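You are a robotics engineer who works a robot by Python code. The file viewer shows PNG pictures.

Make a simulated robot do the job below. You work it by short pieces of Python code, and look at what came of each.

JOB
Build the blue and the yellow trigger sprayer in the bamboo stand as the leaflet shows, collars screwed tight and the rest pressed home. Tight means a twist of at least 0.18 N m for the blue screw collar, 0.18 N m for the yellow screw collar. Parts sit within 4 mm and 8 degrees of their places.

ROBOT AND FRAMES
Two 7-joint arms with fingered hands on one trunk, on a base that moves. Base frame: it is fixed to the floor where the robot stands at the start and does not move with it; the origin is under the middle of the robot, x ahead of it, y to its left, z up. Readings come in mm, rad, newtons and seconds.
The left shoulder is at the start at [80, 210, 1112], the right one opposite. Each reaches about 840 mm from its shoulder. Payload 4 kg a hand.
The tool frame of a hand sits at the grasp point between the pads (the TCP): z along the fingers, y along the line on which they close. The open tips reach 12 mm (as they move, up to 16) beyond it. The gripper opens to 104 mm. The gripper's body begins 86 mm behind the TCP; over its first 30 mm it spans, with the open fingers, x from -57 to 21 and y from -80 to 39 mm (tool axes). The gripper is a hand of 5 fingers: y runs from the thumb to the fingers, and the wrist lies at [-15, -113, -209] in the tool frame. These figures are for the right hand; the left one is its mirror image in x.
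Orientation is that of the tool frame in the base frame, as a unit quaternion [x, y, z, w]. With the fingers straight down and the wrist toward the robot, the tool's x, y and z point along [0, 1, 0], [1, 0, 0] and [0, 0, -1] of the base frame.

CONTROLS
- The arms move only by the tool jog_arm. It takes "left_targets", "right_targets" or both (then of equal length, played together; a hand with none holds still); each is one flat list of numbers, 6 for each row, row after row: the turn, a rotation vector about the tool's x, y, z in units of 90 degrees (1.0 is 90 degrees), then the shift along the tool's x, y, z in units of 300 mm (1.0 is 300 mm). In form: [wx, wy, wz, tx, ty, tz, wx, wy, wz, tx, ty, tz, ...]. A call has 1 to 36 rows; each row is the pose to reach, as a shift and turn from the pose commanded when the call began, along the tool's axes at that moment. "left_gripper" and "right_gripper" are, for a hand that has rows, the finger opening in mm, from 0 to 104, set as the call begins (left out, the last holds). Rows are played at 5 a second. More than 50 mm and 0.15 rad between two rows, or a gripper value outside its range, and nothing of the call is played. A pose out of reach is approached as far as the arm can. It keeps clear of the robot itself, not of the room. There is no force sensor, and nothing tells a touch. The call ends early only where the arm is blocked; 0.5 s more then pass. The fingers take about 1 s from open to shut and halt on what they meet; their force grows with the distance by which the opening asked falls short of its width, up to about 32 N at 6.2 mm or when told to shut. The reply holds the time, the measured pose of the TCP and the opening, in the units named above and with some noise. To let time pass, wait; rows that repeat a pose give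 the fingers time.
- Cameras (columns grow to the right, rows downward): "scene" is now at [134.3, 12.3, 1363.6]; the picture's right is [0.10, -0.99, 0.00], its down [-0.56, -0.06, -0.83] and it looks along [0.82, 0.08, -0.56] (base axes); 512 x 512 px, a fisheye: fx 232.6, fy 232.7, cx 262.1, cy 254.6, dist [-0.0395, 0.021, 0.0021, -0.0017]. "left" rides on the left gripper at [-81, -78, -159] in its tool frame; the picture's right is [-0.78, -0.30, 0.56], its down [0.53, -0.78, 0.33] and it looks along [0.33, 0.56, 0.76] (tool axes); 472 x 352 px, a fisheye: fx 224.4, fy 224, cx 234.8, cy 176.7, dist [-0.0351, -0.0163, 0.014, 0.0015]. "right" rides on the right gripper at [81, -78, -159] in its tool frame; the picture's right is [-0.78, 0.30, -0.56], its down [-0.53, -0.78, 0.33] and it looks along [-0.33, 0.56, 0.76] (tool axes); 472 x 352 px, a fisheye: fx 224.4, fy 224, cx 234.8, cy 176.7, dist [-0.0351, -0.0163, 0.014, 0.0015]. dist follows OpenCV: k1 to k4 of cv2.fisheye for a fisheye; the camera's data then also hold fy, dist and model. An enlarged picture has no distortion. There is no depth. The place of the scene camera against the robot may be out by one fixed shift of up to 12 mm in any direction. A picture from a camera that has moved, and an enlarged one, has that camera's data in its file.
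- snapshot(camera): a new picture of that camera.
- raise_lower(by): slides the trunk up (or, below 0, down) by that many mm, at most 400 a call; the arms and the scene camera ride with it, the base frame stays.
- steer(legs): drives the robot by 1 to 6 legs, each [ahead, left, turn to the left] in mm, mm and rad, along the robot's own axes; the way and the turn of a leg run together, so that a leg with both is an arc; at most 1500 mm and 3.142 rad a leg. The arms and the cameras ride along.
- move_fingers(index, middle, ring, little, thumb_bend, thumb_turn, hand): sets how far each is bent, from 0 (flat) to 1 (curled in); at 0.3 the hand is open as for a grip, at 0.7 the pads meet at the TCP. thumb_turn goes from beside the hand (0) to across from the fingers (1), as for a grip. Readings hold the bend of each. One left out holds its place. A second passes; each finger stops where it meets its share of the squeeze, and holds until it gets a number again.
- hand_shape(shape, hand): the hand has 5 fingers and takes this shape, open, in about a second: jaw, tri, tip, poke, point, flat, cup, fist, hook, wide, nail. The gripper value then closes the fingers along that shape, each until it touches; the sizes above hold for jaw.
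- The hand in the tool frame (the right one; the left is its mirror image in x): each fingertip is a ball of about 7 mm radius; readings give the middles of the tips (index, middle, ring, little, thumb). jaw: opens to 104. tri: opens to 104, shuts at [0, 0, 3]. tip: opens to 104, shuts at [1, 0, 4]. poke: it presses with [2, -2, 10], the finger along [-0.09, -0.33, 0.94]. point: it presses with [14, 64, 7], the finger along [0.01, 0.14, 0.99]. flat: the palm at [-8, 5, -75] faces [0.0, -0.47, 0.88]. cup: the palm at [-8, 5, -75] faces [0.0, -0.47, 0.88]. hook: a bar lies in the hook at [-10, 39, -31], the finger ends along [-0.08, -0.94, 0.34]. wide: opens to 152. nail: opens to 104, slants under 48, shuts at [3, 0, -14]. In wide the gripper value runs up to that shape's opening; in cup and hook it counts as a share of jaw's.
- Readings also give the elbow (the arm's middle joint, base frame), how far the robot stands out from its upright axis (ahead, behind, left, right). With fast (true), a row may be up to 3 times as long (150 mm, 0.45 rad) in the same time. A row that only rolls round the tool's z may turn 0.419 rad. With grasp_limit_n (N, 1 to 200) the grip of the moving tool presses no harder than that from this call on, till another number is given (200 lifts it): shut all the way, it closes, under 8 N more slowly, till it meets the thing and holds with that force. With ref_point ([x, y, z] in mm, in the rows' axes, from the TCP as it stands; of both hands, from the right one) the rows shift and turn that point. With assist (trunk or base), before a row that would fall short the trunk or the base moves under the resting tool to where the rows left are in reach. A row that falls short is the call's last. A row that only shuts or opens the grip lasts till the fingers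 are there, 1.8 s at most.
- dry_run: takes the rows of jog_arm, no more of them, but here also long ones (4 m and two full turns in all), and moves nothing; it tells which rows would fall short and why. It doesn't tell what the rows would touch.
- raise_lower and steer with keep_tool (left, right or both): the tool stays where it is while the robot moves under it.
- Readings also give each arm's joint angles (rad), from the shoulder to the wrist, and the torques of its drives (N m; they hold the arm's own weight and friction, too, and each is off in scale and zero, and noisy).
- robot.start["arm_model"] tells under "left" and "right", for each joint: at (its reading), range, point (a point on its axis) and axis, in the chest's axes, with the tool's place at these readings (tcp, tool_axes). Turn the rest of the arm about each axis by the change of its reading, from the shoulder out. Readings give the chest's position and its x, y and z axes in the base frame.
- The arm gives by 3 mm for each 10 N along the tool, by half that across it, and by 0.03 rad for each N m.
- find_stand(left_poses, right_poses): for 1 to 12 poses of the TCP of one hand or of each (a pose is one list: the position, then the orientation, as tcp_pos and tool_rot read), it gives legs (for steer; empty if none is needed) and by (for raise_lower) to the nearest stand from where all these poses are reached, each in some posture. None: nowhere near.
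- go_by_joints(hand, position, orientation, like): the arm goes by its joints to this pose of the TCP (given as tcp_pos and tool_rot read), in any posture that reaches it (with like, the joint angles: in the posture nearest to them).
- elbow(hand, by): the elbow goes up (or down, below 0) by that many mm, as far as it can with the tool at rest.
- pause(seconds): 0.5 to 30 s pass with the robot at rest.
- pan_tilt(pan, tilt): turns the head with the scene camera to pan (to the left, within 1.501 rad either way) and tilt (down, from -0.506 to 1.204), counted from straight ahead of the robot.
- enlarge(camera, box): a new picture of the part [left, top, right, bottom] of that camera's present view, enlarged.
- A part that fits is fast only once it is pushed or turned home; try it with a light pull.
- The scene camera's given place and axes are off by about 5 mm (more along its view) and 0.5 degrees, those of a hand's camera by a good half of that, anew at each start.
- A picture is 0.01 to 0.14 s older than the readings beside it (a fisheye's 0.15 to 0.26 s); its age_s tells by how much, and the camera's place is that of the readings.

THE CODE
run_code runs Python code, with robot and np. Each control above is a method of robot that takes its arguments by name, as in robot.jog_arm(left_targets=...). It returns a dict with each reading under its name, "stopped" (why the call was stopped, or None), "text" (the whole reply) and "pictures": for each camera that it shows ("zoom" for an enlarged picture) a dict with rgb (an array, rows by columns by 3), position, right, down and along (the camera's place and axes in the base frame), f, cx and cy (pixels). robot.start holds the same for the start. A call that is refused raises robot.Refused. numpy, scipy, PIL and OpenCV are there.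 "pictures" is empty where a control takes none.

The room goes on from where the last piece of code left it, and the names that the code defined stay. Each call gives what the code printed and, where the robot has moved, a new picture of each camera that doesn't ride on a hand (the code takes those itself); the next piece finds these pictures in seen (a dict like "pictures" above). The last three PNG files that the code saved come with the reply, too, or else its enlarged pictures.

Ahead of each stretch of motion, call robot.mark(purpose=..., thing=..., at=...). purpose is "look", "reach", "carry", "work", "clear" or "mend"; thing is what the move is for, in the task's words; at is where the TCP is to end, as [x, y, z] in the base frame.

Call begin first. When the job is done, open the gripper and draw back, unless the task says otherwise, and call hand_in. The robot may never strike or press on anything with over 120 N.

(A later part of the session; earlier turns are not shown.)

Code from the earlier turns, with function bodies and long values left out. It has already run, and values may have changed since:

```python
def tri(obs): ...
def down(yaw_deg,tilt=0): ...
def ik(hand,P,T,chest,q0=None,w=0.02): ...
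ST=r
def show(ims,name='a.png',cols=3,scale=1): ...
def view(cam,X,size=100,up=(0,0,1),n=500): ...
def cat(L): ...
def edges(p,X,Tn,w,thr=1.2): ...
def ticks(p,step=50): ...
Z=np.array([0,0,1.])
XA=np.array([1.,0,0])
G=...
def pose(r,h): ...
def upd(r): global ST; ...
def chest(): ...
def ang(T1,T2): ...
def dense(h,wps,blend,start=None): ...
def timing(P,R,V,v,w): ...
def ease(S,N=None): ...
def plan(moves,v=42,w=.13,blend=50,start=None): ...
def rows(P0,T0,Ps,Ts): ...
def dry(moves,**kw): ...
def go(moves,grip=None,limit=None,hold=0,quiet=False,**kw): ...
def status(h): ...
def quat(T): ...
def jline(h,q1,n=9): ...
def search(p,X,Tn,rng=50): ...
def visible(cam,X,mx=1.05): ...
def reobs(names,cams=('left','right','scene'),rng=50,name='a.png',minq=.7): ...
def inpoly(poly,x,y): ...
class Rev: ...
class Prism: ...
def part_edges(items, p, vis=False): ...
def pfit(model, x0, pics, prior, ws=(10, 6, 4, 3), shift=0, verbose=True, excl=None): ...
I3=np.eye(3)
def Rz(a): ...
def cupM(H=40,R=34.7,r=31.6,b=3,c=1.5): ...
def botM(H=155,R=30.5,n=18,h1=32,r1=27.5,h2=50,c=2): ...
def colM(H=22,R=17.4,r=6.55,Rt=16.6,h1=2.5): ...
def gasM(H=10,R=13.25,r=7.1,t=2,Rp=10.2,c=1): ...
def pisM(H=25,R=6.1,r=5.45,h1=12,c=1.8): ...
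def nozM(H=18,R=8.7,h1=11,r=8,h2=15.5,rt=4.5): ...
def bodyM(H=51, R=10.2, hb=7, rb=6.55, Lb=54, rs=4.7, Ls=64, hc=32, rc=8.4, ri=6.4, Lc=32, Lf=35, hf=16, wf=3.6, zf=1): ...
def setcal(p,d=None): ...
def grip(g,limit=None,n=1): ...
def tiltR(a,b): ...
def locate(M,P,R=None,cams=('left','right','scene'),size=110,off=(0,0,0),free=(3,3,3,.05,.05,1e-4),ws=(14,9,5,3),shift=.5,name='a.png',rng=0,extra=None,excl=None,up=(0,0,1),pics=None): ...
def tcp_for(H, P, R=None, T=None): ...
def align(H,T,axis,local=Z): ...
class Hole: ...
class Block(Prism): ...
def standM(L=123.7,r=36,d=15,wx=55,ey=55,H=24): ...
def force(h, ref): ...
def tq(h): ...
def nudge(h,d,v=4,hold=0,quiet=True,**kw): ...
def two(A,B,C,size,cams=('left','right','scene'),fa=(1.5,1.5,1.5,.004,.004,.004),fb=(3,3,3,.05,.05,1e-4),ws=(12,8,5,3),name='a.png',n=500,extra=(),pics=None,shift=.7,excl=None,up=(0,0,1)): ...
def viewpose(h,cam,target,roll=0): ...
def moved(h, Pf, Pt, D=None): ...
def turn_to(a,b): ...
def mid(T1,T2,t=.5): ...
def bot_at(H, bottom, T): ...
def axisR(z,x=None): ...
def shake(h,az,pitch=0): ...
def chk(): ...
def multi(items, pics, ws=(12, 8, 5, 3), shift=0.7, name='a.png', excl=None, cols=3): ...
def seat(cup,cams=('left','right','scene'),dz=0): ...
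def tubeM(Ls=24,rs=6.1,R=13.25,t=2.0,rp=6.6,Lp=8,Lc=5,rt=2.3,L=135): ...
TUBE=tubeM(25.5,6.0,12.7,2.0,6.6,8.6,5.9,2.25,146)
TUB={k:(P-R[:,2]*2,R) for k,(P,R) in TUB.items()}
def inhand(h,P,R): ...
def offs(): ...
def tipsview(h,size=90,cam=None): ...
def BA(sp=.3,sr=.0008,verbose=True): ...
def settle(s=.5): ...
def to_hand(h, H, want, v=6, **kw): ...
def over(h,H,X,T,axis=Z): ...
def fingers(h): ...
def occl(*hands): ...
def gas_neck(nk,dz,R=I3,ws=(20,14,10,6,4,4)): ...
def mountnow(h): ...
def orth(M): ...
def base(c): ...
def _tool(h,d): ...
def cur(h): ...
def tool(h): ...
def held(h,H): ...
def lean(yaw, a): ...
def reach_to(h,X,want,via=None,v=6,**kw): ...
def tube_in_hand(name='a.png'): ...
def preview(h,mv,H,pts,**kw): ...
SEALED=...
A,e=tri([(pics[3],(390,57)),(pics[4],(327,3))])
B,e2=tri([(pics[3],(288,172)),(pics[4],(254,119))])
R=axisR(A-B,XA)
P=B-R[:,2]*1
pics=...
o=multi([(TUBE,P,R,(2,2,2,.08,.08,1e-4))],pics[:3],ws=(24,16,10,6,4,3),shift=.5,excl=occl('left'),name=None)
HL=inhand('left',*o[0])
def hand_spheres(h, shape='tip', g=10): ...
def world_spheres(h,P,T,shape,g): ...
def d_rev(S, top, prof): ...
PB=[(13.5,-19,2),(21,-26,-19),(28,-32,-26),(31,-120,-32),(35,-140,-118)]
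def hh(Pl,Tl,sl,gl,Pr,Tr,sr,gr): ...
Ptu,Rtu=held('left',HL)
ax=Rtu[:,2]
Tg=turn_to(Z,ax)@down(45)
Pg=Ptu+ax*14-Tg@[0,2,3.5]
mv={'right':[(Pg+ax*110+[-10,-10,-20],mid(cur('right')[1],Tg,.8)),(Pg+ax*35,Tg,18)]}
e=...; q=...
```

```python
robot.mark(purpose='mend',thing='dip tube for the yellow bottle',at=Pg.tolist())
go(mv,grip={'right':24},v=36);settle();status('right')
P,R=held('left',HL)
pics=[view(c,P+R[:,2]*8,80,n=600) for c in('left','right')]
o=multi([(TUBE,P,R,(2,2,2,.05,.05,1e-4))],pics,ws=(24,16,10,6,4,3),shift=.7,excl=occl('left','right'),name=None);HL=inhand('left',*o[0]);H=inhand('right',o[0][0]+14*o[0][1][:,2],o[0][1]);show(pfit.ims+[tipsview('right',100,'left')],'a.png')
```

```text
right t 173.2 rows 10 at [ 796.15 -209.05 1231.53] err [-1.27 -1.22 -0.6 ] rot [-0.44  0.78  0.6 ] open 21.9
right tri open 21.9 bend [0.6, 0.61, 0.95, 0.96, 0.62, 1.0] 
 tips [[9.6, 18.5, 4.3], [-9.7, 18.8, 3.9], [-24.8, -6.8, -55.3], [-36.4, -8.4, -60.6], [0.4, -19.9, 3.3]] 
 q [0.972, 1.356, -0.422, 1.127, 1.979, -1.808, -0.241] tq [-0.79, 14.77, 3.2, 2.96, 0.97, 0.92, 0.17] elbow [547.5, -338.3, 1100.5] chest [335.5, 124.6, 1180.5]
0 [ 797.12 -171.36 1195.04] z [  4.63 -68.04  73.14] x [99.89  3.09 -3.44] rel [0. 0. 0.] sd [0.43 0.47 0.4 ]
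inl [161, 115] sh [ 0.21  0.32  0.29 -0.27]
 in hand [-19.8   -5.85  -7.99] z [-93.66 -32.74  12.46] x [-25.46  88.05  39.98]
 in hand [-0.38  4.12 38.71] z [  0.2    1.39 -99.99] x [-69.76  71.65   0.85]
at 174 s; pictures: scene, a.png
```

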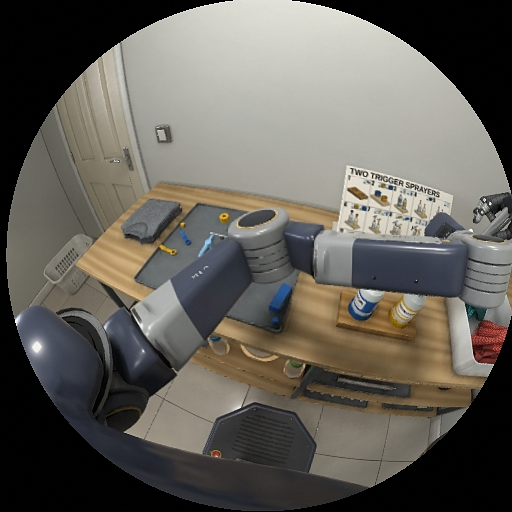

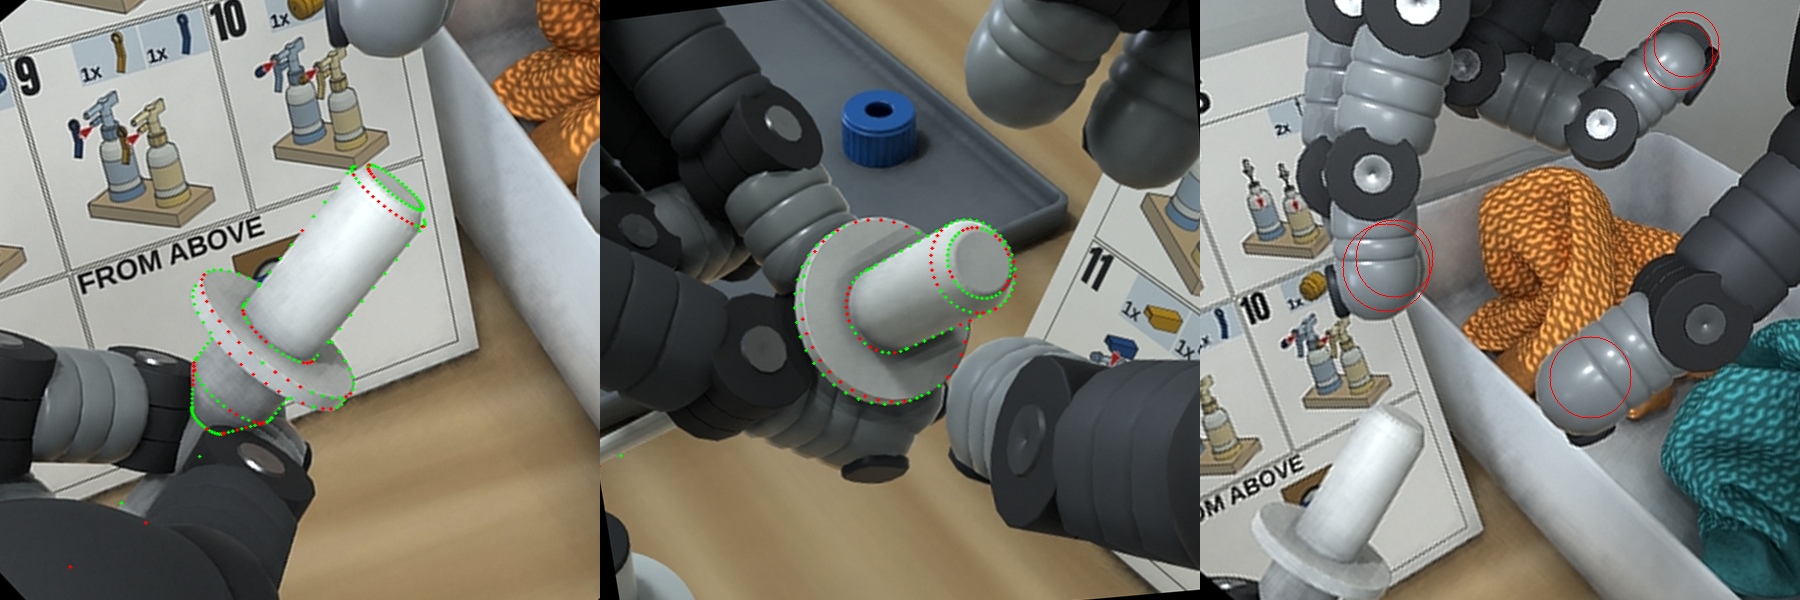

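```python
Ptu,Rtu=o[0]
reach_to('right',Ptu+15.5*Rtu[:,2],[0,2,3.5],v=7)
grip({'right':0},limit=6);settle();status('right')
pics=[view(c,Ptu+Rtu[:,2]*8,80,n=600) for c in('left','right')]
o=multi([(TUBE,Ptu,Rtu,(2,2,2,.05,.05,1e-4))],pics,ws=(24,16,10,6,4,3),shift=.7,excl=occl('left','right'));HR=inhand('right',*o[0])
```

```text
right t 175.4 rows 6 at [ 798.52 -184.63 1206.21] err [ 1.98  0.73 -1.78] rot [-0.08  0.81  1.75] open 21.9
right t 176.9 open 1.3 tips [[9.0, 7.8, 5.0], [-8.3, 10.7, 4.4], [-25.0, -6.7, -60.2], [-36.0, -7.3, -66.1], [0.4, -8.4, 2.9]] at [797.2, -184.0, 1206.6]
right tri open 1.5 bend [0.69, 0.68, 1.0, 1.0, 0.69, 1.0] 
 tips [[8.8, 8.0, 4.0], [-8.3, 10.7, 4.4], [-24.8, -6.0, -64.2], [-36.3, -7.3, -69.1], [0.4, -8.4, 2.9]] 
 q [0.96, 1.265, -0.44, 1.243, 1.948, -1.759, -0.218] tq [-0.77, 14.07, 2.97, 3.07, 0.97, 0.98, 0.13] elbow [544.8, -329.8, 1074.6] chest [335.5, 124.7, 1180.5]
0 [ 797.64 -171.49 1194.91] z [  9.87 -68.37  72.31] x [99.51  6.68 -7.26] rel [0. 0. 0.] sd [0.42 0.47 0.4 ]
inl [146, 95] sh [ 0.14  0.25  0.17 -0.27]
 in hand [ 1.39  1.16 17.28] z [ -3.92   4.49 -99.82] x [-69.72  71.44   5.95]
at 177 s; pictures: scene, a.png
```

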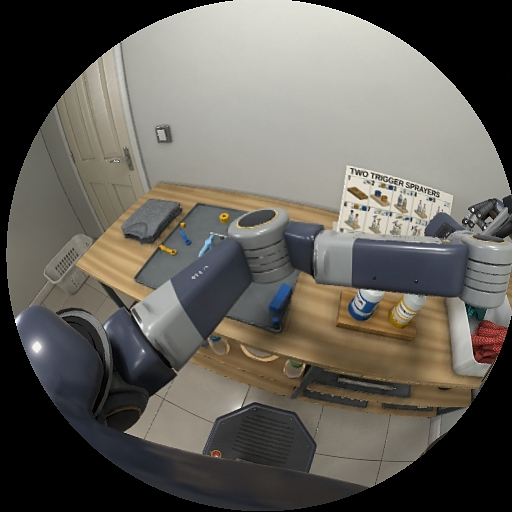

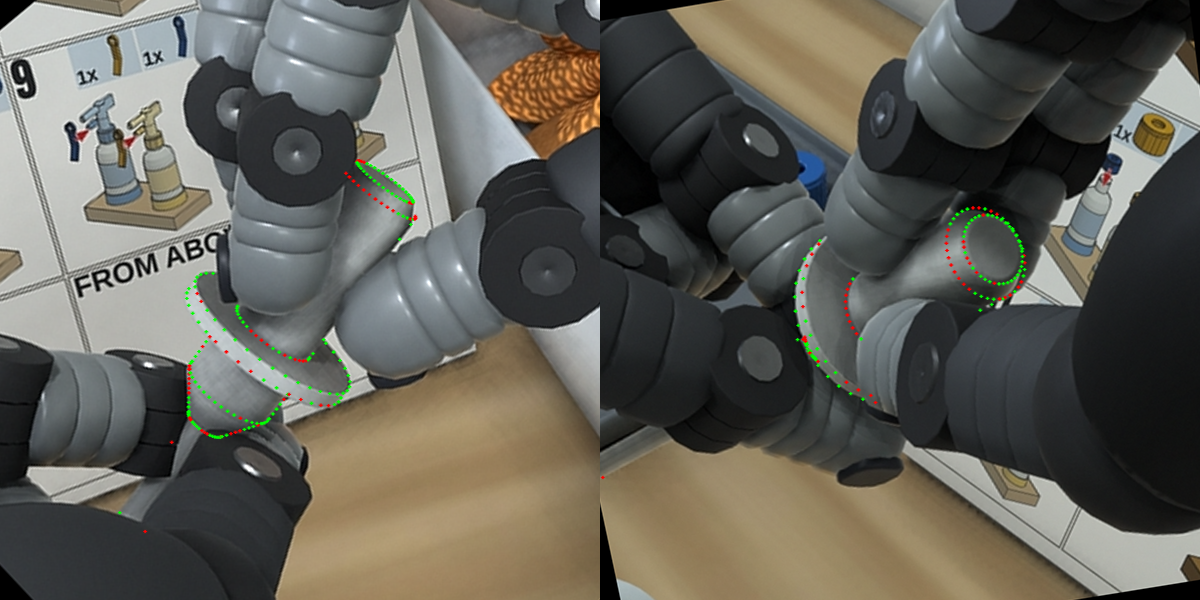

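```python
grip({'left':42},limit=200)
P,T=cur('left');go({'left':[(P-T[:,2]*55,T,18)]});settle();print(ST['right_fingertips'])
P,R=held('right',HR)
pics=[view('left',P,90,n=600),view('right',P,80,n=600),view('left',P-R[:,2]*90,160,n=600)]
o=multi([(TUBE,P,R,(2,2,2,.07,.07,1e-4))],pics,ws=(30,20,14,10,6,4,3),shift=.7,excl=occl('left','right'));HR=inhand('right',*o[0])
```

```text
left t 178.9 open 42.7 tips [[0.5, 28.2, 3.8], [8.4, -3.9, -48.4], [24.9, -6.6, -56.7], [36.8, -8.3, -62.7], [0.5, -28.1, 3.0]] at [799.1, -166.5, 1173.7]
left t 180.4 rows 5 at [ 776.66 -125.36 1204.63] err [-0.52 -0.56  0.99] rot [ 0.18  2.18 -0.34] open 43.1
[[8.8, 8.0, 4.0], [-8.6, 8.8, 3.6], [-25.1, -4.5, -65.1], [-36.6, -6.0, -71.2], [0.4, -8.4, 2.9]]
0 [ 796.88 -172.17 1194.72] z [ 10.44 -67.29  73.23] x [99.45  7.07 -7.68] rel [0. 0. 0.] sd [0.39 0.38 0.38]
inl [151, 100, 95] sh [ 0.45 -0.37  0.55 -1.08 -0.09  1.44]
 in hand [ 1.45  0.16 17.05] z [ -3.31   5.87 -99.77] x [-69.7   71.41   6.51]
at 181 s; pictures: scene, a.png
```

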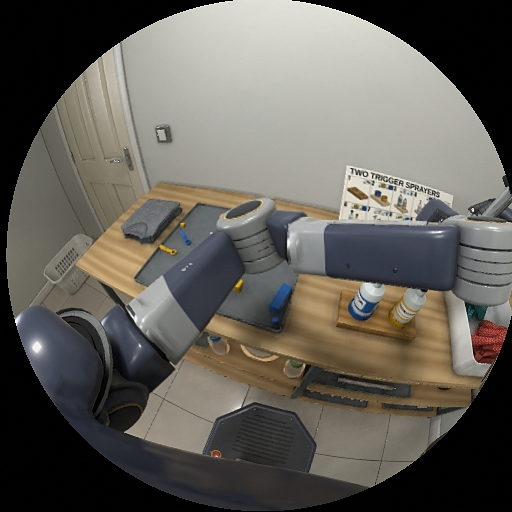

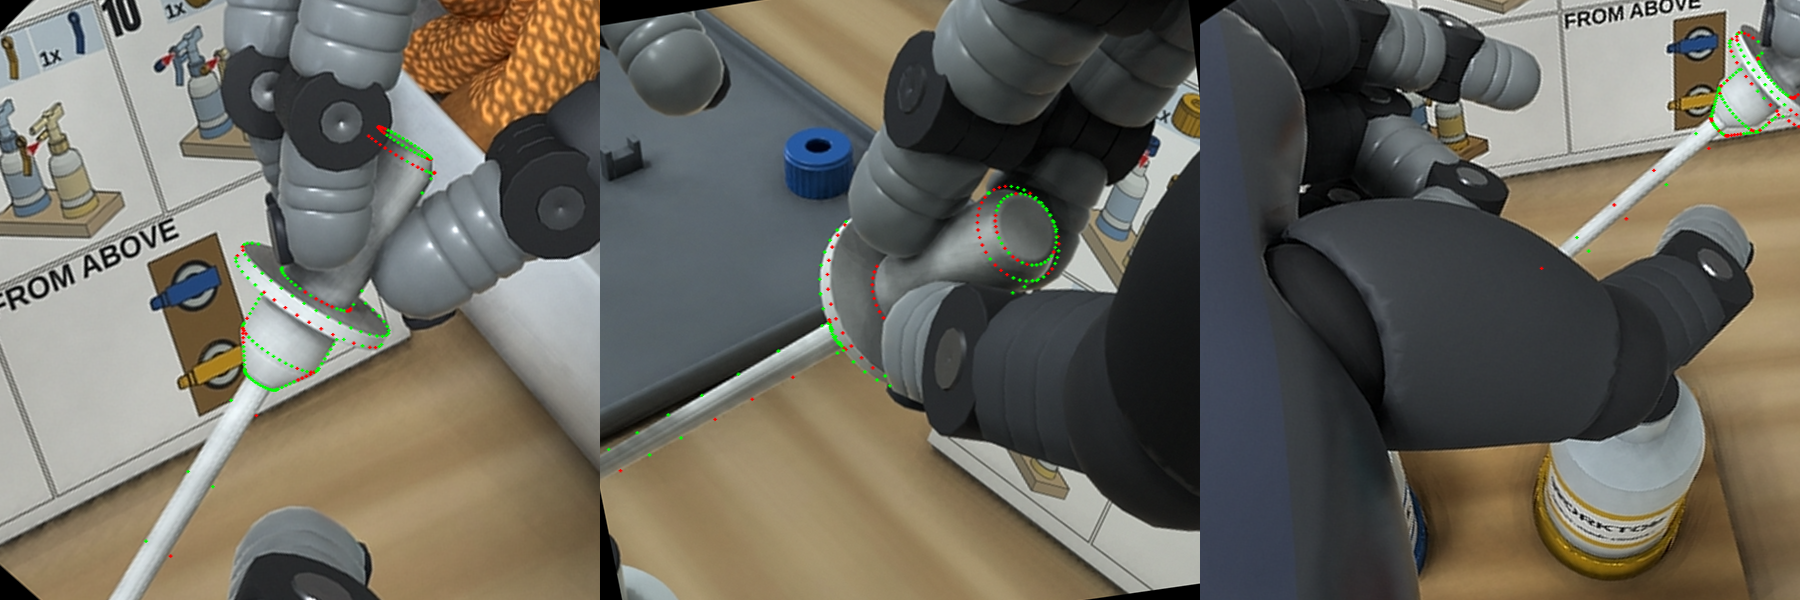

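```python
Pt1,Rt1=TUB['t1'];Pt1=Pt1+[0.6,0,1.2];C1=Pt1-30*Rt1[:,2]
robot.mark(purpose='reach',thing='dip tube for the blue bottle',at=C1.tolist())
P,T=cur('left');Tg=down(-4.6)
mv={'left':[(P-T[:,2]*70+[15,0,0],mid(T,Tg,.05)),([880,200,1130],mid(T,Tg,.65)),(C1+[0,0,75],Tg)]}
print([round(hh(p,t,'tip',28,*cur('right'),'tri',9)) for p,t in zip(*plan(mv)['left'])]);dry(mv);go(mv)
upd(robot.hand_shape(shape='tri',hand='left'))
robot.mark(purpose='carry',thing='dip tube for the yellow bottle',at=(G['nY']+[0,0,18]).tolist())
Pt,Tt=over('right',HR,G['nY']+[0,0,1.7+146+8],down(45));mv={'right':[(Pt+[0,-6,12],mid(cur('right')[1],Tt,.8)),(Pt,Tt,10)]}
preview('right',mv,HR,[(0,0,-146)]);go(mv,w=.11);settle();print(ST['right_fingertips'])
P,R=held('right',HR);nk=G['nY']
pics=[view(c,nk+[0,0,12],80) for c in('right','scene')]+[view(c,P-[0,0,10],90) for c in('right','scene')]
o=multi([(SEALED,nk,I3,(1.5,1.5,1,.005,.005,1e-4)),(TUBE,P,R,(2,2,2,.05,.05,1e-4))],pics,ws=(30,20,14,10,6,4,3),shift=.6,excl=occl('right'),cols=2);inhand('right',*o[1]);print('tip',o[1][0]-146*o[1][1][:,2]-o[0][0])
```

```text
[53, 85, 113, 142, 176, 212, 249, 287, 303, 319, 333, 347, 363, 383, 404, 428, 441]
17 rows: every row is in reach
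left fingertips at the last pose, as now bent (base frame): [[1015.0, 356.0, 955.0], [983.0, 366.0, 1007.0], [981.0, 384.0, 1014.0], [980.0, 395.0, 1021.0], [958.0, 360.0, 956.0]]
left t 185.4 rows 17 at [985.11 357.74 958.57] err [-0.95  1.68  1.47] rot [ 3.9  -0.98  5.18] open 43.1
[[782, -80, 1083], [787, -109, 1062], [793, -142, 1049], [797, -164, 1036]]
right t 188.6 rows 8 at [ 796.48 -165.34 1198.96] err [-0.03  0.11 -0.39] rot [-5.34 -4.36 -4.2 ] open 0.2
[[9.0, 6.7, 3.9], [-8.0, 8.7, 4.1], [-24.6, -5.0, -62.7], [-36.7, -5.3, -69.4], [0.0, -9.6, 3.5]]
0 [ 795.81 -162.88 1027.32] z [  0.43  -0.46 100.  ] x [100.     0.    -0.43] rel [0. 0. 0.] sd [0.39 0.33 0.41]
1 [ 798.03 -162.82 1179.76] z [-6.18 -5.03 99.68] x [99.8   0.84  6.23] rel [  2.21   0.06 152.44] sd [0.47 0.34 0.4 ]
inl [155, 168, 98, 140] sh [ 0.71  0.51 -0.21  0.65 -0.07 -0.27 -0.75 -0.33]
 in hand [ 0.86  2.39 18.49] z [ -2.57  -2.26 -99.94] x [-69.88  71.53   0.18]
tip [11.23  7.41  6.91]
at 189 s; pictures: scene, a.png
```

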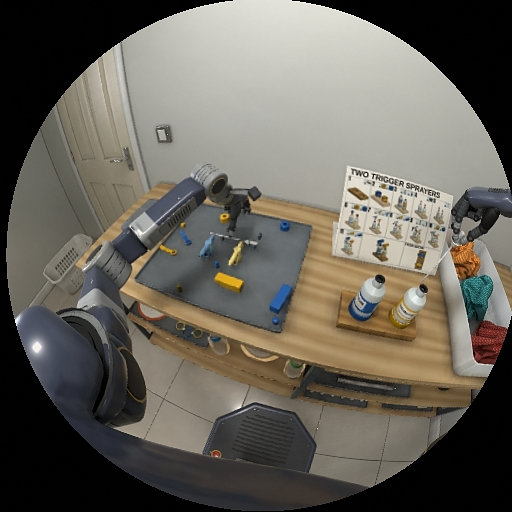

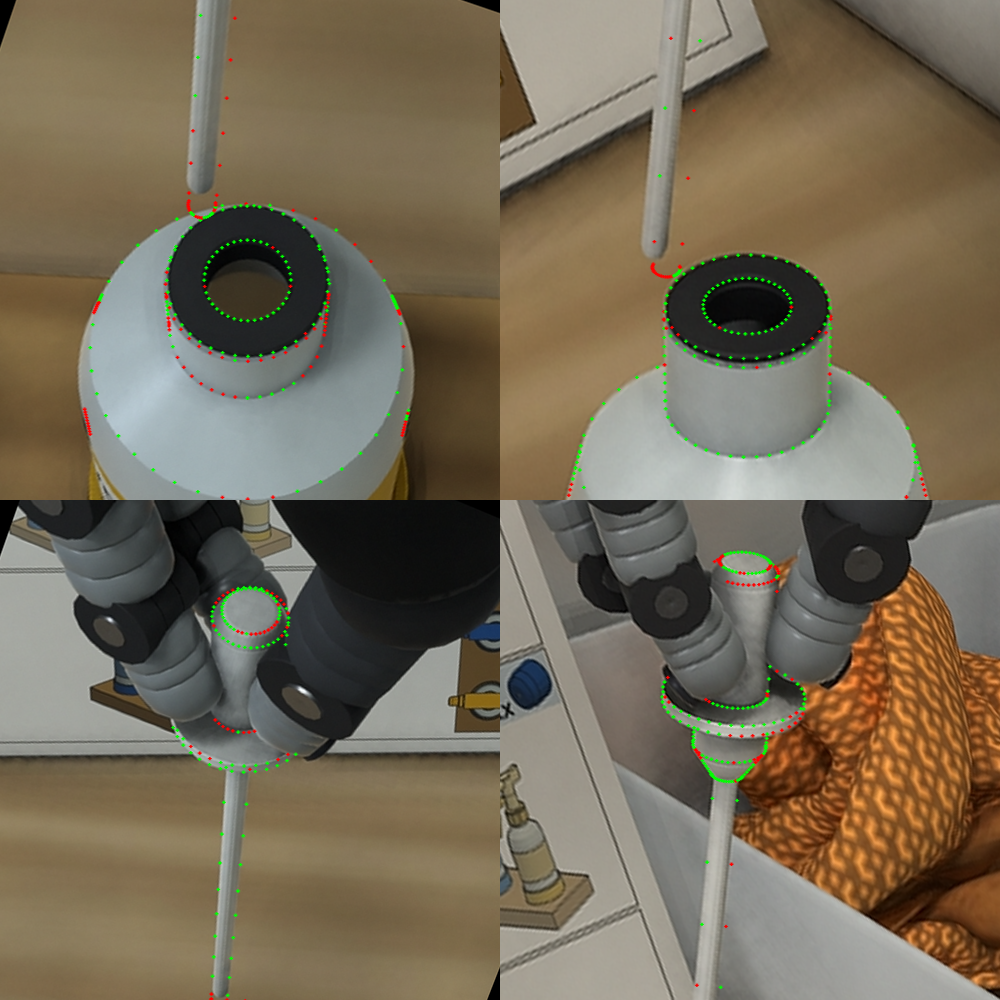

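```python
tip,e=tri([(pics[0],(200,183)),(pics[1],(153,251))]);print(tip-o[0][0],e,np.linalg.norm(o[1][0]-tip))
R=turn_to(o[1][1][:,2],o[1][0]-tip)@o[1][1]
o=multi([(SEALED,o[0][0],I3,(1.5,1.5,1,.005,.005,1e-4)),(TUBE,o[1][0],R,(2,2,2,.02,.02,1e-4))],pics,ws=(12,8,6,4,3),shift=.6,excl=occl('right'),cols=2);HR=inhand('right',*o[1]);tip=o[1][0]-146*o[1][1][:,2];print('tip',tip-o[0][0])
```

```text
[14.68  7.08  7.11] [0.3, 0.3] 146.0350613733327
0 [ 795.57 -162.93 1026.79] z [  0.48  -0.57 100.  ] x [100.     0.    -0.48] rel [0. 0. 0.] sd [0.35 0.32 0.38]
1 [ 797.81 -162.43 1181.01] z [-8.51 -4.84 99.52] x [99.63  0.73  8.56] rel [  2.24   0.5  154.23] sd [0.43 0.33 0.37]
inl [185, 168, 111, 164] sh [ 0.57  0.12 -0.38  0.14  0.39  0.01 -0.55  0.57]
 in hand [ 1.24  2.58 17.22] z [ -0.78  -3.78 -99.93] x [-69.92  71.46  -2.16]
tip [14.67  7.56  8.93]
at 189 s; pictures: a.png
```

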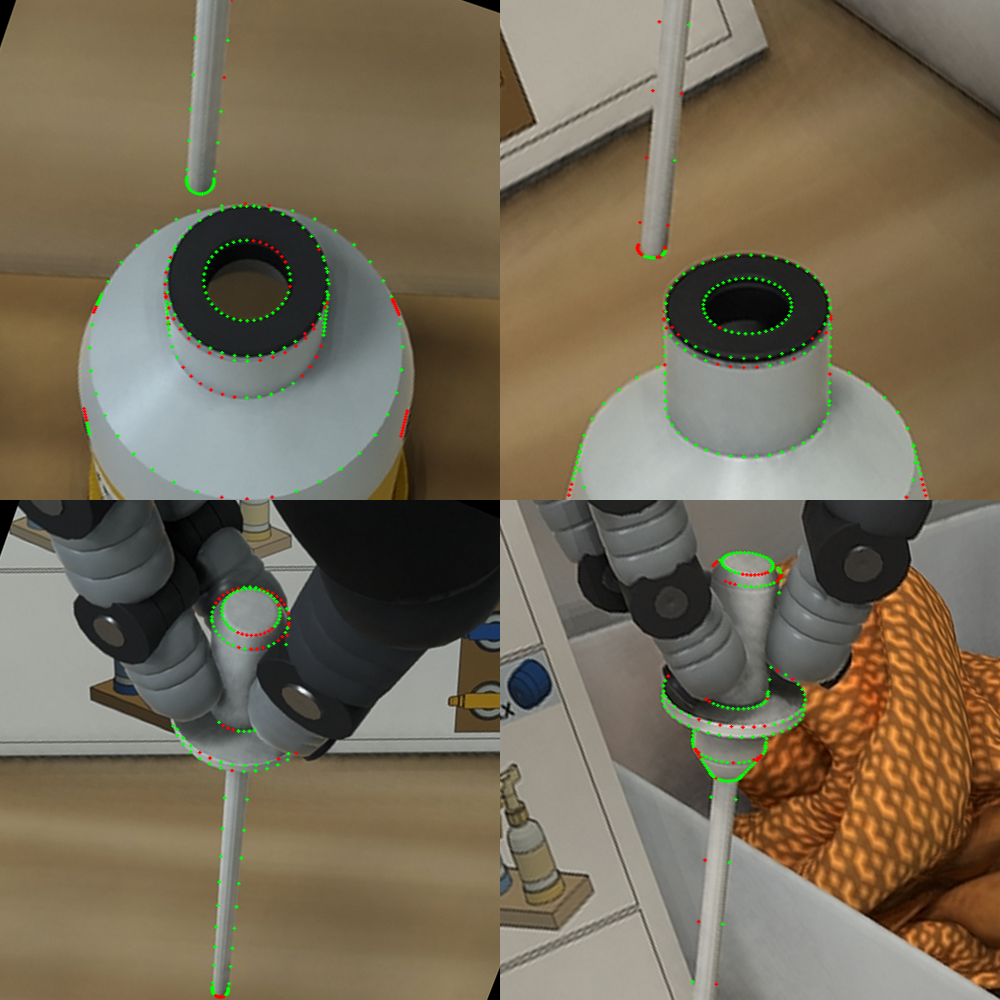

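```python
nk=o[0][0];go({'right':[moved('right',tip,nk+[0,0,6],turn_to(o[1][1][:,2],Z))+(6,)]},w=.05);settle()
def tube_over(nk,h='right',cams=('right','scene'),ws=(24,16,10,6,4,3)):
    P,R=held(h,HR)
    pics=[view(c,nk+[0,0,12],80) for c in cams]+([view(c,P-[0,0,10],90) for c in cams] if P[2]-nk[2]>45 else [])
    o=multi([(SEALED,nk,I3,(1.5,1.5,1,.005,.005,1e-4)),(TUBE,P,R,(2,2,2,.03,.03,1e-4))],pics,ws=ws,shift=.6,excl=occl(h),cols=len(cams));H=inhand(h,*o[1]);print('tip',o[1][0]-146*o[1][1][:,2]-o[0][0]);return o,H
o,HR=tube_over(nk)
```

```text
right t 189.9 rows 2 at [ 796.87 -165.43 1196.3 ] err [ 1.88 -0.35  0.2 ] rot [ 0.73 -2.79  0.38] open 1.6
0 [ 796.84 -164.11 1026.24] z [  0.48  -0.48 100.  ] x [100.     0.    -0.48] rel [0. 0. 0.] sd [0.33 0.33 0.38]
1 [ 797.57 -163.25 1178.56] z [-1.39  1.95 99.97] x [99.99  0.97  1.37] rel [  0.73   0.86 152.33] sd [0.41 0.34 0.4 ]
inl [163, 148, 114, 135] sh [ 0.35 -0.73 -0.26  0.94  0.33 -0.69  0.5   0.6 ]
 in hand [ 1.47  2.58 17.69] z [  1.5   -3.29 -99.93] x [-69.92  71.41  -3.4 ]
tip [ 2.77 -2.    6.37]
at 190 s; pictures: scene, a.png
```

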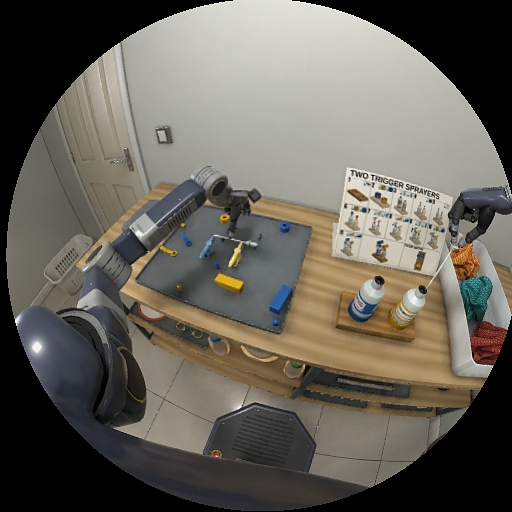

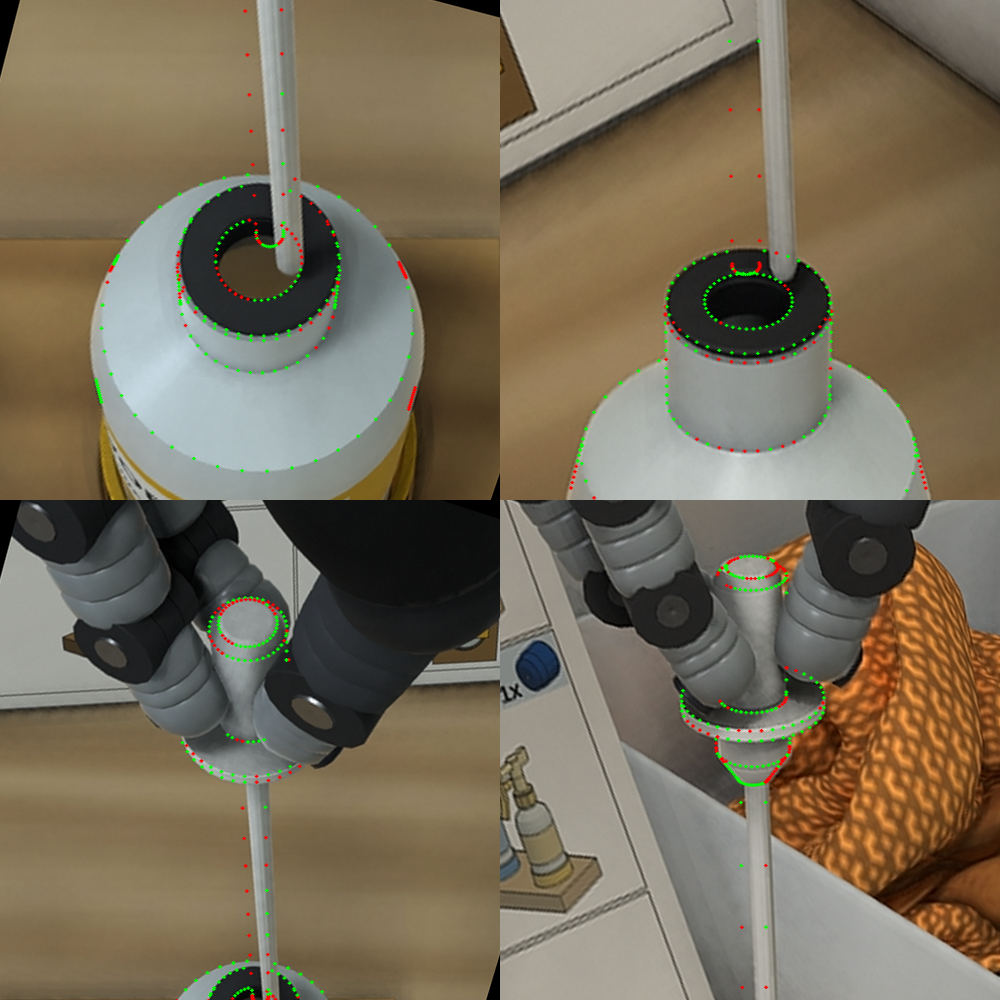

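```python
def find_tip(p,guess,head):
    # follow the bright thin tube down the picture and return its end
    im=p['rgb'].astype(float);return None
pcs=[view(c,nk+[0,0,12],80) for c in('right','scene')]
tip,e=tri([(pcs[0],(289,264)),(pcs[1],(283,272))]);nk=o[0][0];print(tip-nk,e,np.linalg.norm(o[1][0]-tip))
P,T=cur('right');go({'right':[(P+(nk+[0,0,4.5]-tip),T,3)]});settle();print(ST['right_fingertips'])
pcs=[view(c,nk+[0,0,12],80) for c in('right','scene')];show([ticks(p) for p in pcs],'a.png')
```

```text
[-1.66 -5.46  4.57] [0.3, 0.3] 147.911094527531
right t 191.3 rows 2 at [ 798.32 -159.75 1195.26] err [-0.47  0.34 -1.01] rot [ 1.55  0.65 -1.44] open 2.9
[[8.4, 7.7, 4.5], [-9.6, 9.1, 3.3], [-24.0, -5.2, -64.6], [-35.7, -6.5, -70.0], [0.1, -8.9, 3.2]]
at 192 s; pictures: scene, a.png
```

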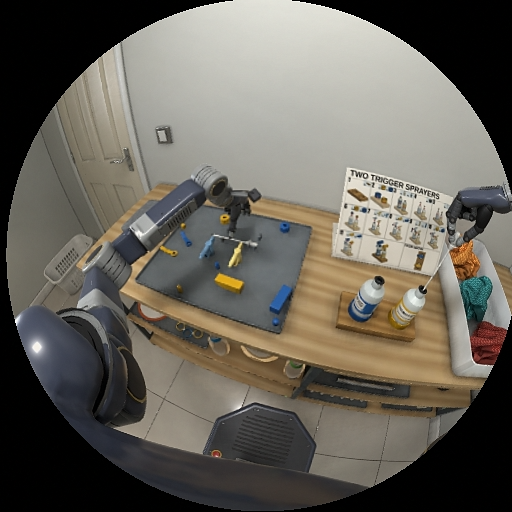

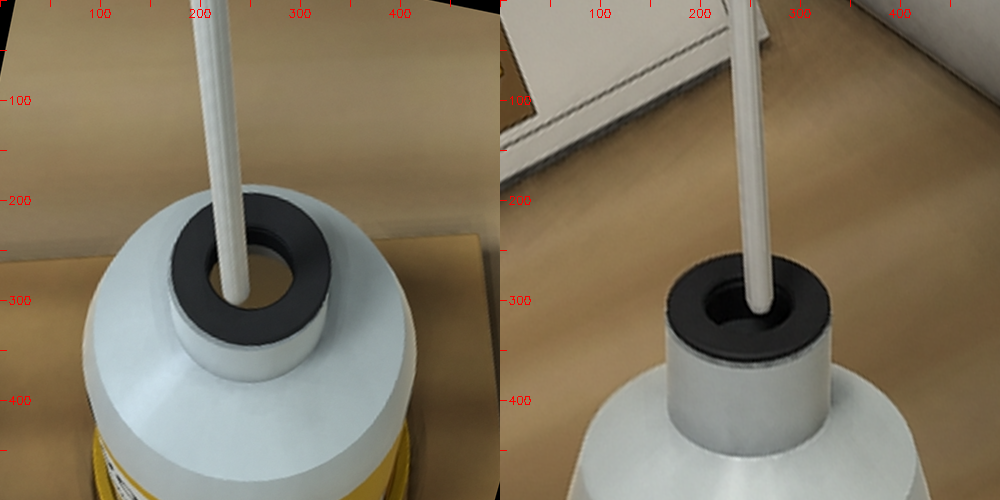

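```python
import inspect
print(nk,HR,cur('right'))
P,R=held('right',HR);print(P,R[:,2],P-146*R[:,2]-nk)
ims=[view('right',nk+[0,0,8],60),view('scene',nk+[0,0,8],60),view('scene',nk+[0,0,80],260),view('right',nk+[0,0,80],260)]
show([p['rgb'] for p in ims],'a.png',2)
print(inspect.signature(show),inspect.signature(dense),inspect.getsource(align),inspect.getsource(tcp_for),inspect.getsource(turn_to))
```

```text
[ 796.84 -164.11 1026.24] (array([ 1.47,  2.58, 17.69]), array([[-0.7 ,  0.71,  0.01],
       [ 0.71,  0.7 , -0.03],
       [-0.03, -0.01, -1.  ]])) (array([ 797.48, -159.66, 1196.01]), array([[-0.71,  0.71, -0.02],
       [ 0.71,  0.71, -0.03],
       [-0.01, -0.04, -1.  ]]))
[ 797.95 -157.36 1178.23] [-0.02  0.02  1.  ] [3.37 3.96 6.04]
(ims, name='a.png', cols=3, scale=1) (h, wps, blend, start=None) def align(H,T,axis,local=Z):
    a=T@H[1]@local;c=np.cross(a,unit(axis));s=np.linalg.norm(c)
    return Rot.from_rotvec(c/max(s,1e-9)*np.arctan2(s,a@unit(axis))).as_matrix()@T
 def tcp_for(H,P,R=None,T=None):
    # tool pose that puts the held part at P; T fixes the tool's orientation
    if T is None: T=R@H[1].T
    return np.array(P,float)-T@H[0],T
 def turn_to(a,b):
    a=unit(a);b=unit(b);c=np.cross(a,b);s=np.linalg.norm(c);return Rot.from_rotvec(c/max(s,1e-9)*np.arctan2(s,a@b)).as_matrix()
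at 192 s; pictures: a.png
```

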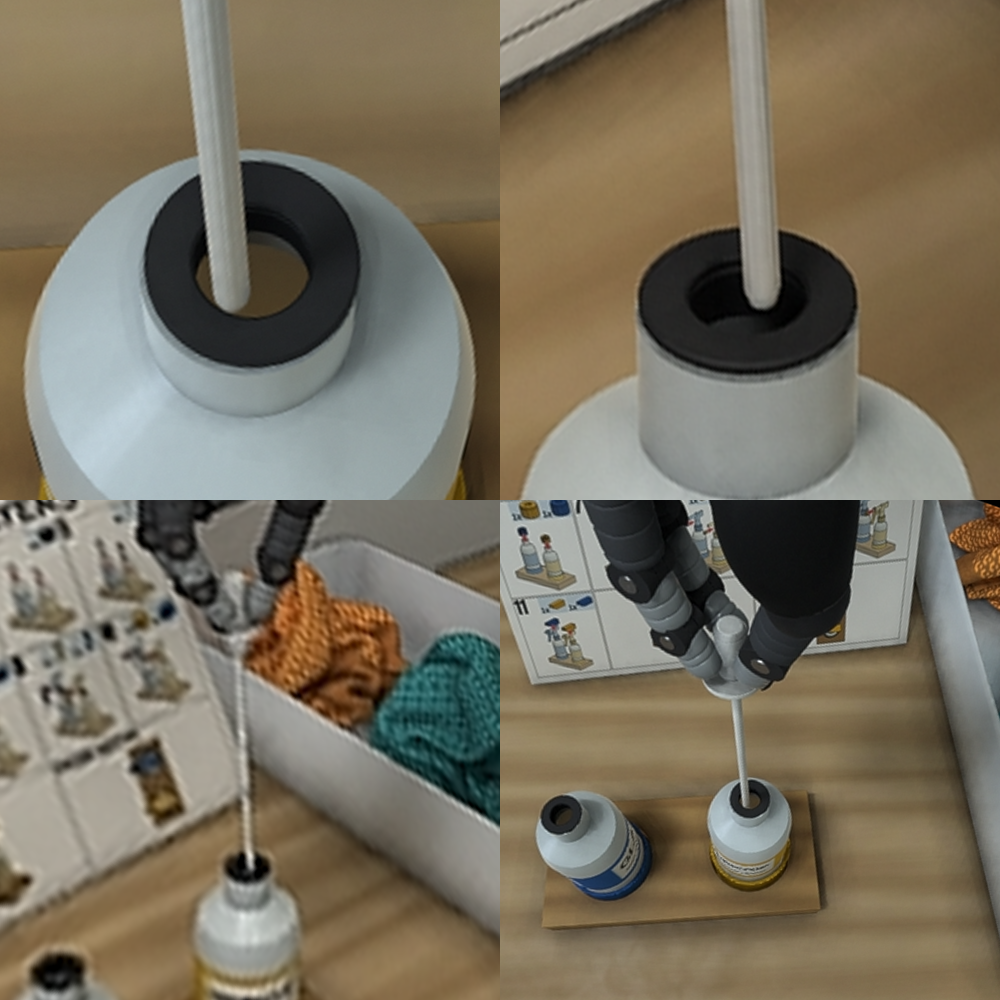

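```python
p,T=cur('right')
Tn=down(45)
Pn,_=tcp_for(HR,nk+[0,0,24],T=Tn)
print(Pn)
robot.mark(purpose='carry',thing='dip tube for the yellow bottle',at=[float(x) for x in Pn-[0,0,22]])
go({'right':[(p+[0.5,-1,-22],T,12),(Pn+[0,0,30],Tn,24),(Pn,Tn,14)]},blend=15)
settle()
o,H=tube_over(nk)
```

```text
[ 796.05 -166.97 1067.92]
right t 193.9 rows 9 at [ 795.95 -167.33 1068.38] err [-0.1  -0.36  0.45] rot [-0.6   1.1  -1.91] open 1.7
0 [ 796.36 -163.62 1026.32] z [  0.07  -0.4  100.  ] x [100.     0.    -0.07] rel [0. 0. 0.] sd [0.4  0.43 0.37]
1 [ 796.53 -165.28 1050.96] z [ 2.68  2.85 99.92] x [99.96  0.79 -2.7 ] rel [ 0.17 -1.66 24.64] sd [0.41 0.43 0.37]
inl [207, 280] sh [ 0.45 -0.52 -0.09  0.74]
 in hand [ 1.08  1.96 17.5 ] z [  0.19   3.8  -99.93] x [-69.97  71.4    2.58]
tip [  -3.75   -5.82 -121.25]
at 194 s; pictures: scene, a.png
```

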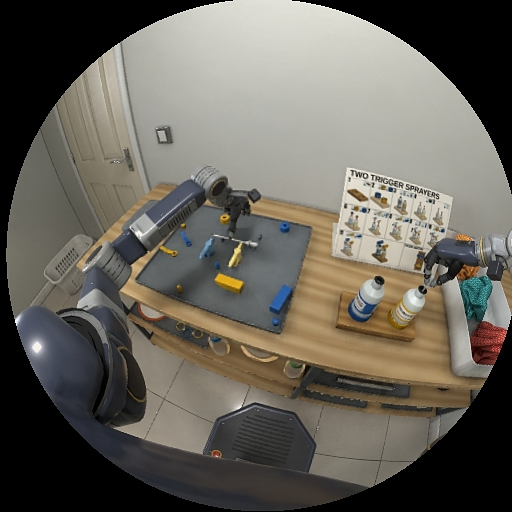

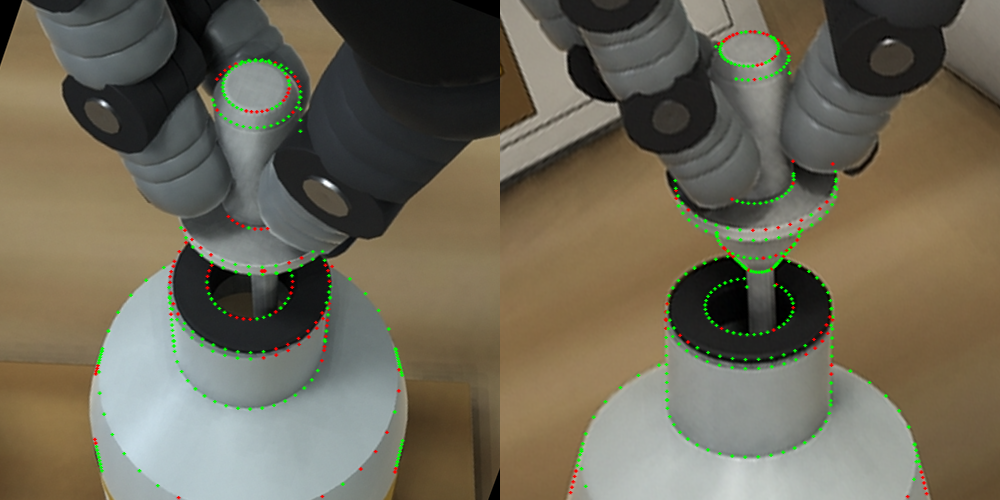

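```python
HR=H;nk=o[0][0]
Pn,Tn=over('right',HR,nk+[0,0,14],down(45))
print(Pn,Tn[:,2])
t0=tq('right')
go({'right':[(Pn,Tn,5),(Pn-[0,0,11.5],Tn,3.5)]},blend=3)
settle();print(force('right',t0))
o,H=tube_over(nk)
```

```text
[ 795.3  -166.27 1057.73] [ 0.03  0.03 -1.  ]
right t 196.1 rows 7 at [ 795.25 -165.83 1046.27] err [-0.05  0.44  0.04] rot [-1.5  -1.27 -1.9 ] open 0.0
[ 0.36 -0.46  2.73]
0 [ 796.   -163.51 1026.57] z [  0.18  -0.05 100.  ] x [100.     0.    -0.18] rel [0. 0. 0.] sd [0.4  0.43 0.4 ]
1 [ 796.88 -163.25 1028.52] z [-2.42  0.71 99.97] x [99.97  0.87  2.41] rel [0.88 0.26 1.95] sd [0.42 0.44 0.41]
inl [189, 181] sh [ 0.49 -0.41 -0.24  0.59]
 in hand [ 0.65  2.41 17.88] z [  2.22   2.5  -99.94] x [-69.94  71.47   0.23]
tip [   4.41   -0.77 -144.01]
at 197 s; pictures: scene, a.png
```

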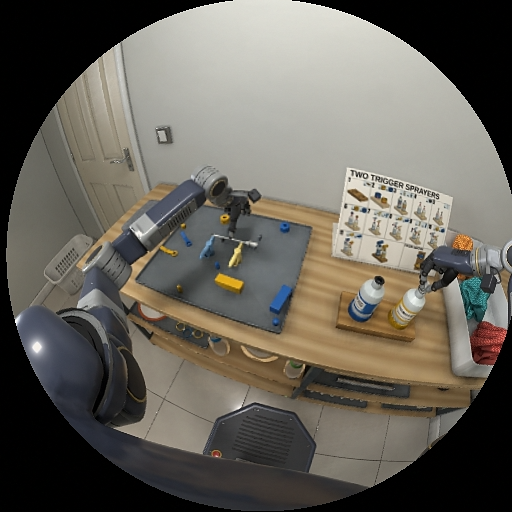

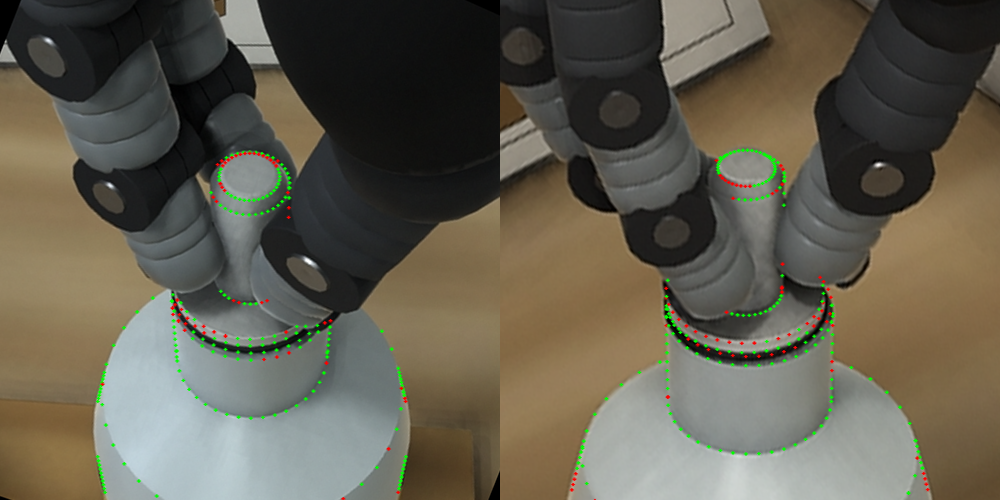

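```python
robot.mark(purpose='work',thing='dip tube for the yellow bottle',at=[795.3,-166,1037.])
nudge('right',[0,0,-9.5],v=4,hold=1)
show([view(c,nk+[0,0,12],80)['rgb'] for c in('right','scene')],'a.png',2)
```

```text
right moved [ 1.04  0.81 -4.83] dF [-0.04 -0.96 11.19] t 197.6
at 198 s; pictures: scene, a.png
```

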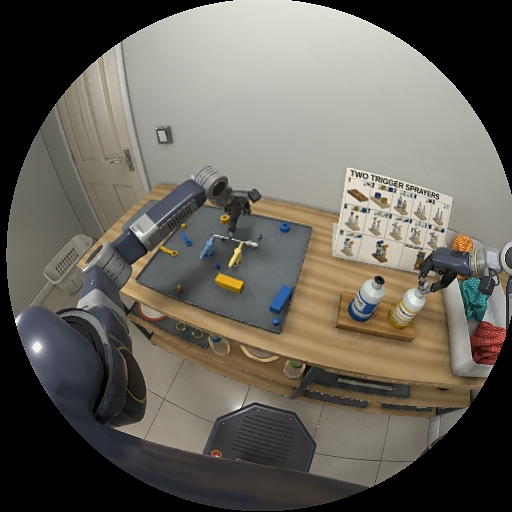

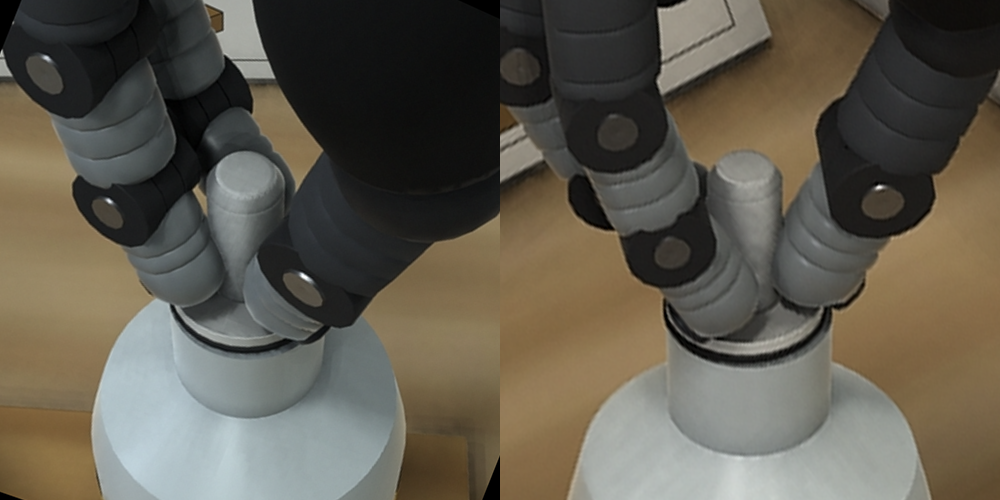

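```python
pics=[view(c,nk+[0,0,6],55) for c in('right','scene')]
o=multi([(SEALED,nk,I3,(1.5,1.5,1,.005,.005,1e-4)),(TUBE,nk+[0,0,1.8],I3,(1,1,1,.02,.02,1e-4))],pics,ws=(14,9,6,4,3),shift=.6,excl=occl('right'),cols=2)
print(cur('left'),Pt1,Rt1,C1,ST['left_opening'])
```

```text
0 [ 796.52 -163.47 1025.96] z [  0.11   0.01 100.  ] x [100.    -0.    -0.11] rel [0. 0. 0.] sd [0.36 0.4  0.34]
1 [ 796.95 -162.86 1027.81] z [  0.28  -0.73 100.  ] x [100.     0.    -0.28] rel [0.43 0.61 1.85] sd [0.36 0.4  0.33]
inl [145, 141] sh [-0.01 -0.49 -0.07  0.58]
(array([984.99, 357.83, 957.92]), array([[ 0.08,  1.  , -0.  ],
       [ 1.  , -0.08,  0.  ],
       [ 0.  , -0.  , -1.  ]])) [983.77 326.14 882.1 ] [[-0.   -1.   -0.08]
 [-0.    0.08 -1.  ]
 [ 1.   -0.   -0.  ]] [986.07 356.06 882.1 ] 101.5
at 198 s; pictures: a.png
```

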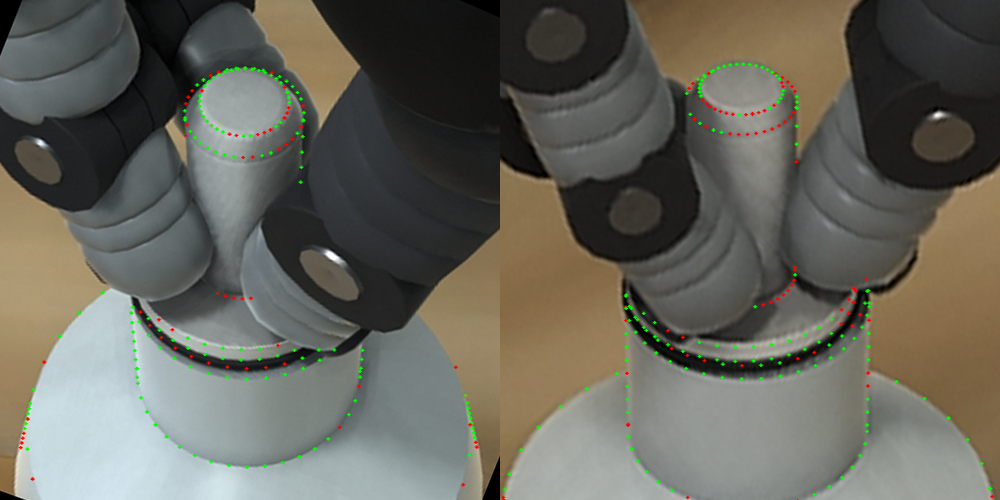

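```python
P1,R1=locate(TUBE,Pt1,Rt1,cams=('left','scene'),size=210,off=(0,0,-55),free=(2,2,2,.03,.03,1e-4),ws=(10,7,5,3),excl=occl('left'),name='a.png')
show([view('left',C1,120)['rgb'],view('scene',C1,200)['rgb']],'b.png',2)
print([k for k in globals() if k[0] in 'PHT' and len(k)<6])
```

```text
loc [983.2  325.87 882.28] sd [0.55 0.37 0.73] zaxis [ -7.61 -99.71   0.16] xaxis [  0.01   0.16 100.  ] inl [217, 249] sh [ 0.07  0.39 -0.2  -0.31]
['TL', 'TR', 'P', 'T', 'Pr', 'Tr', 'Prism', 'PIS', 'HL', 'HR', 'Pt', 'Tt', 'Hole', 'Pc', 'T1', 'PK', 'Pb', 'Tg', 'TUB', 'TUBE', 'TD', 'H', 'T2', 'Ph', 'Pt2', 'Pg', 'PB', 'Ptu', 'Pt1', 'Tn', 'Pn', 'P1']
at 198 s; pictures: a.png, b.png
```

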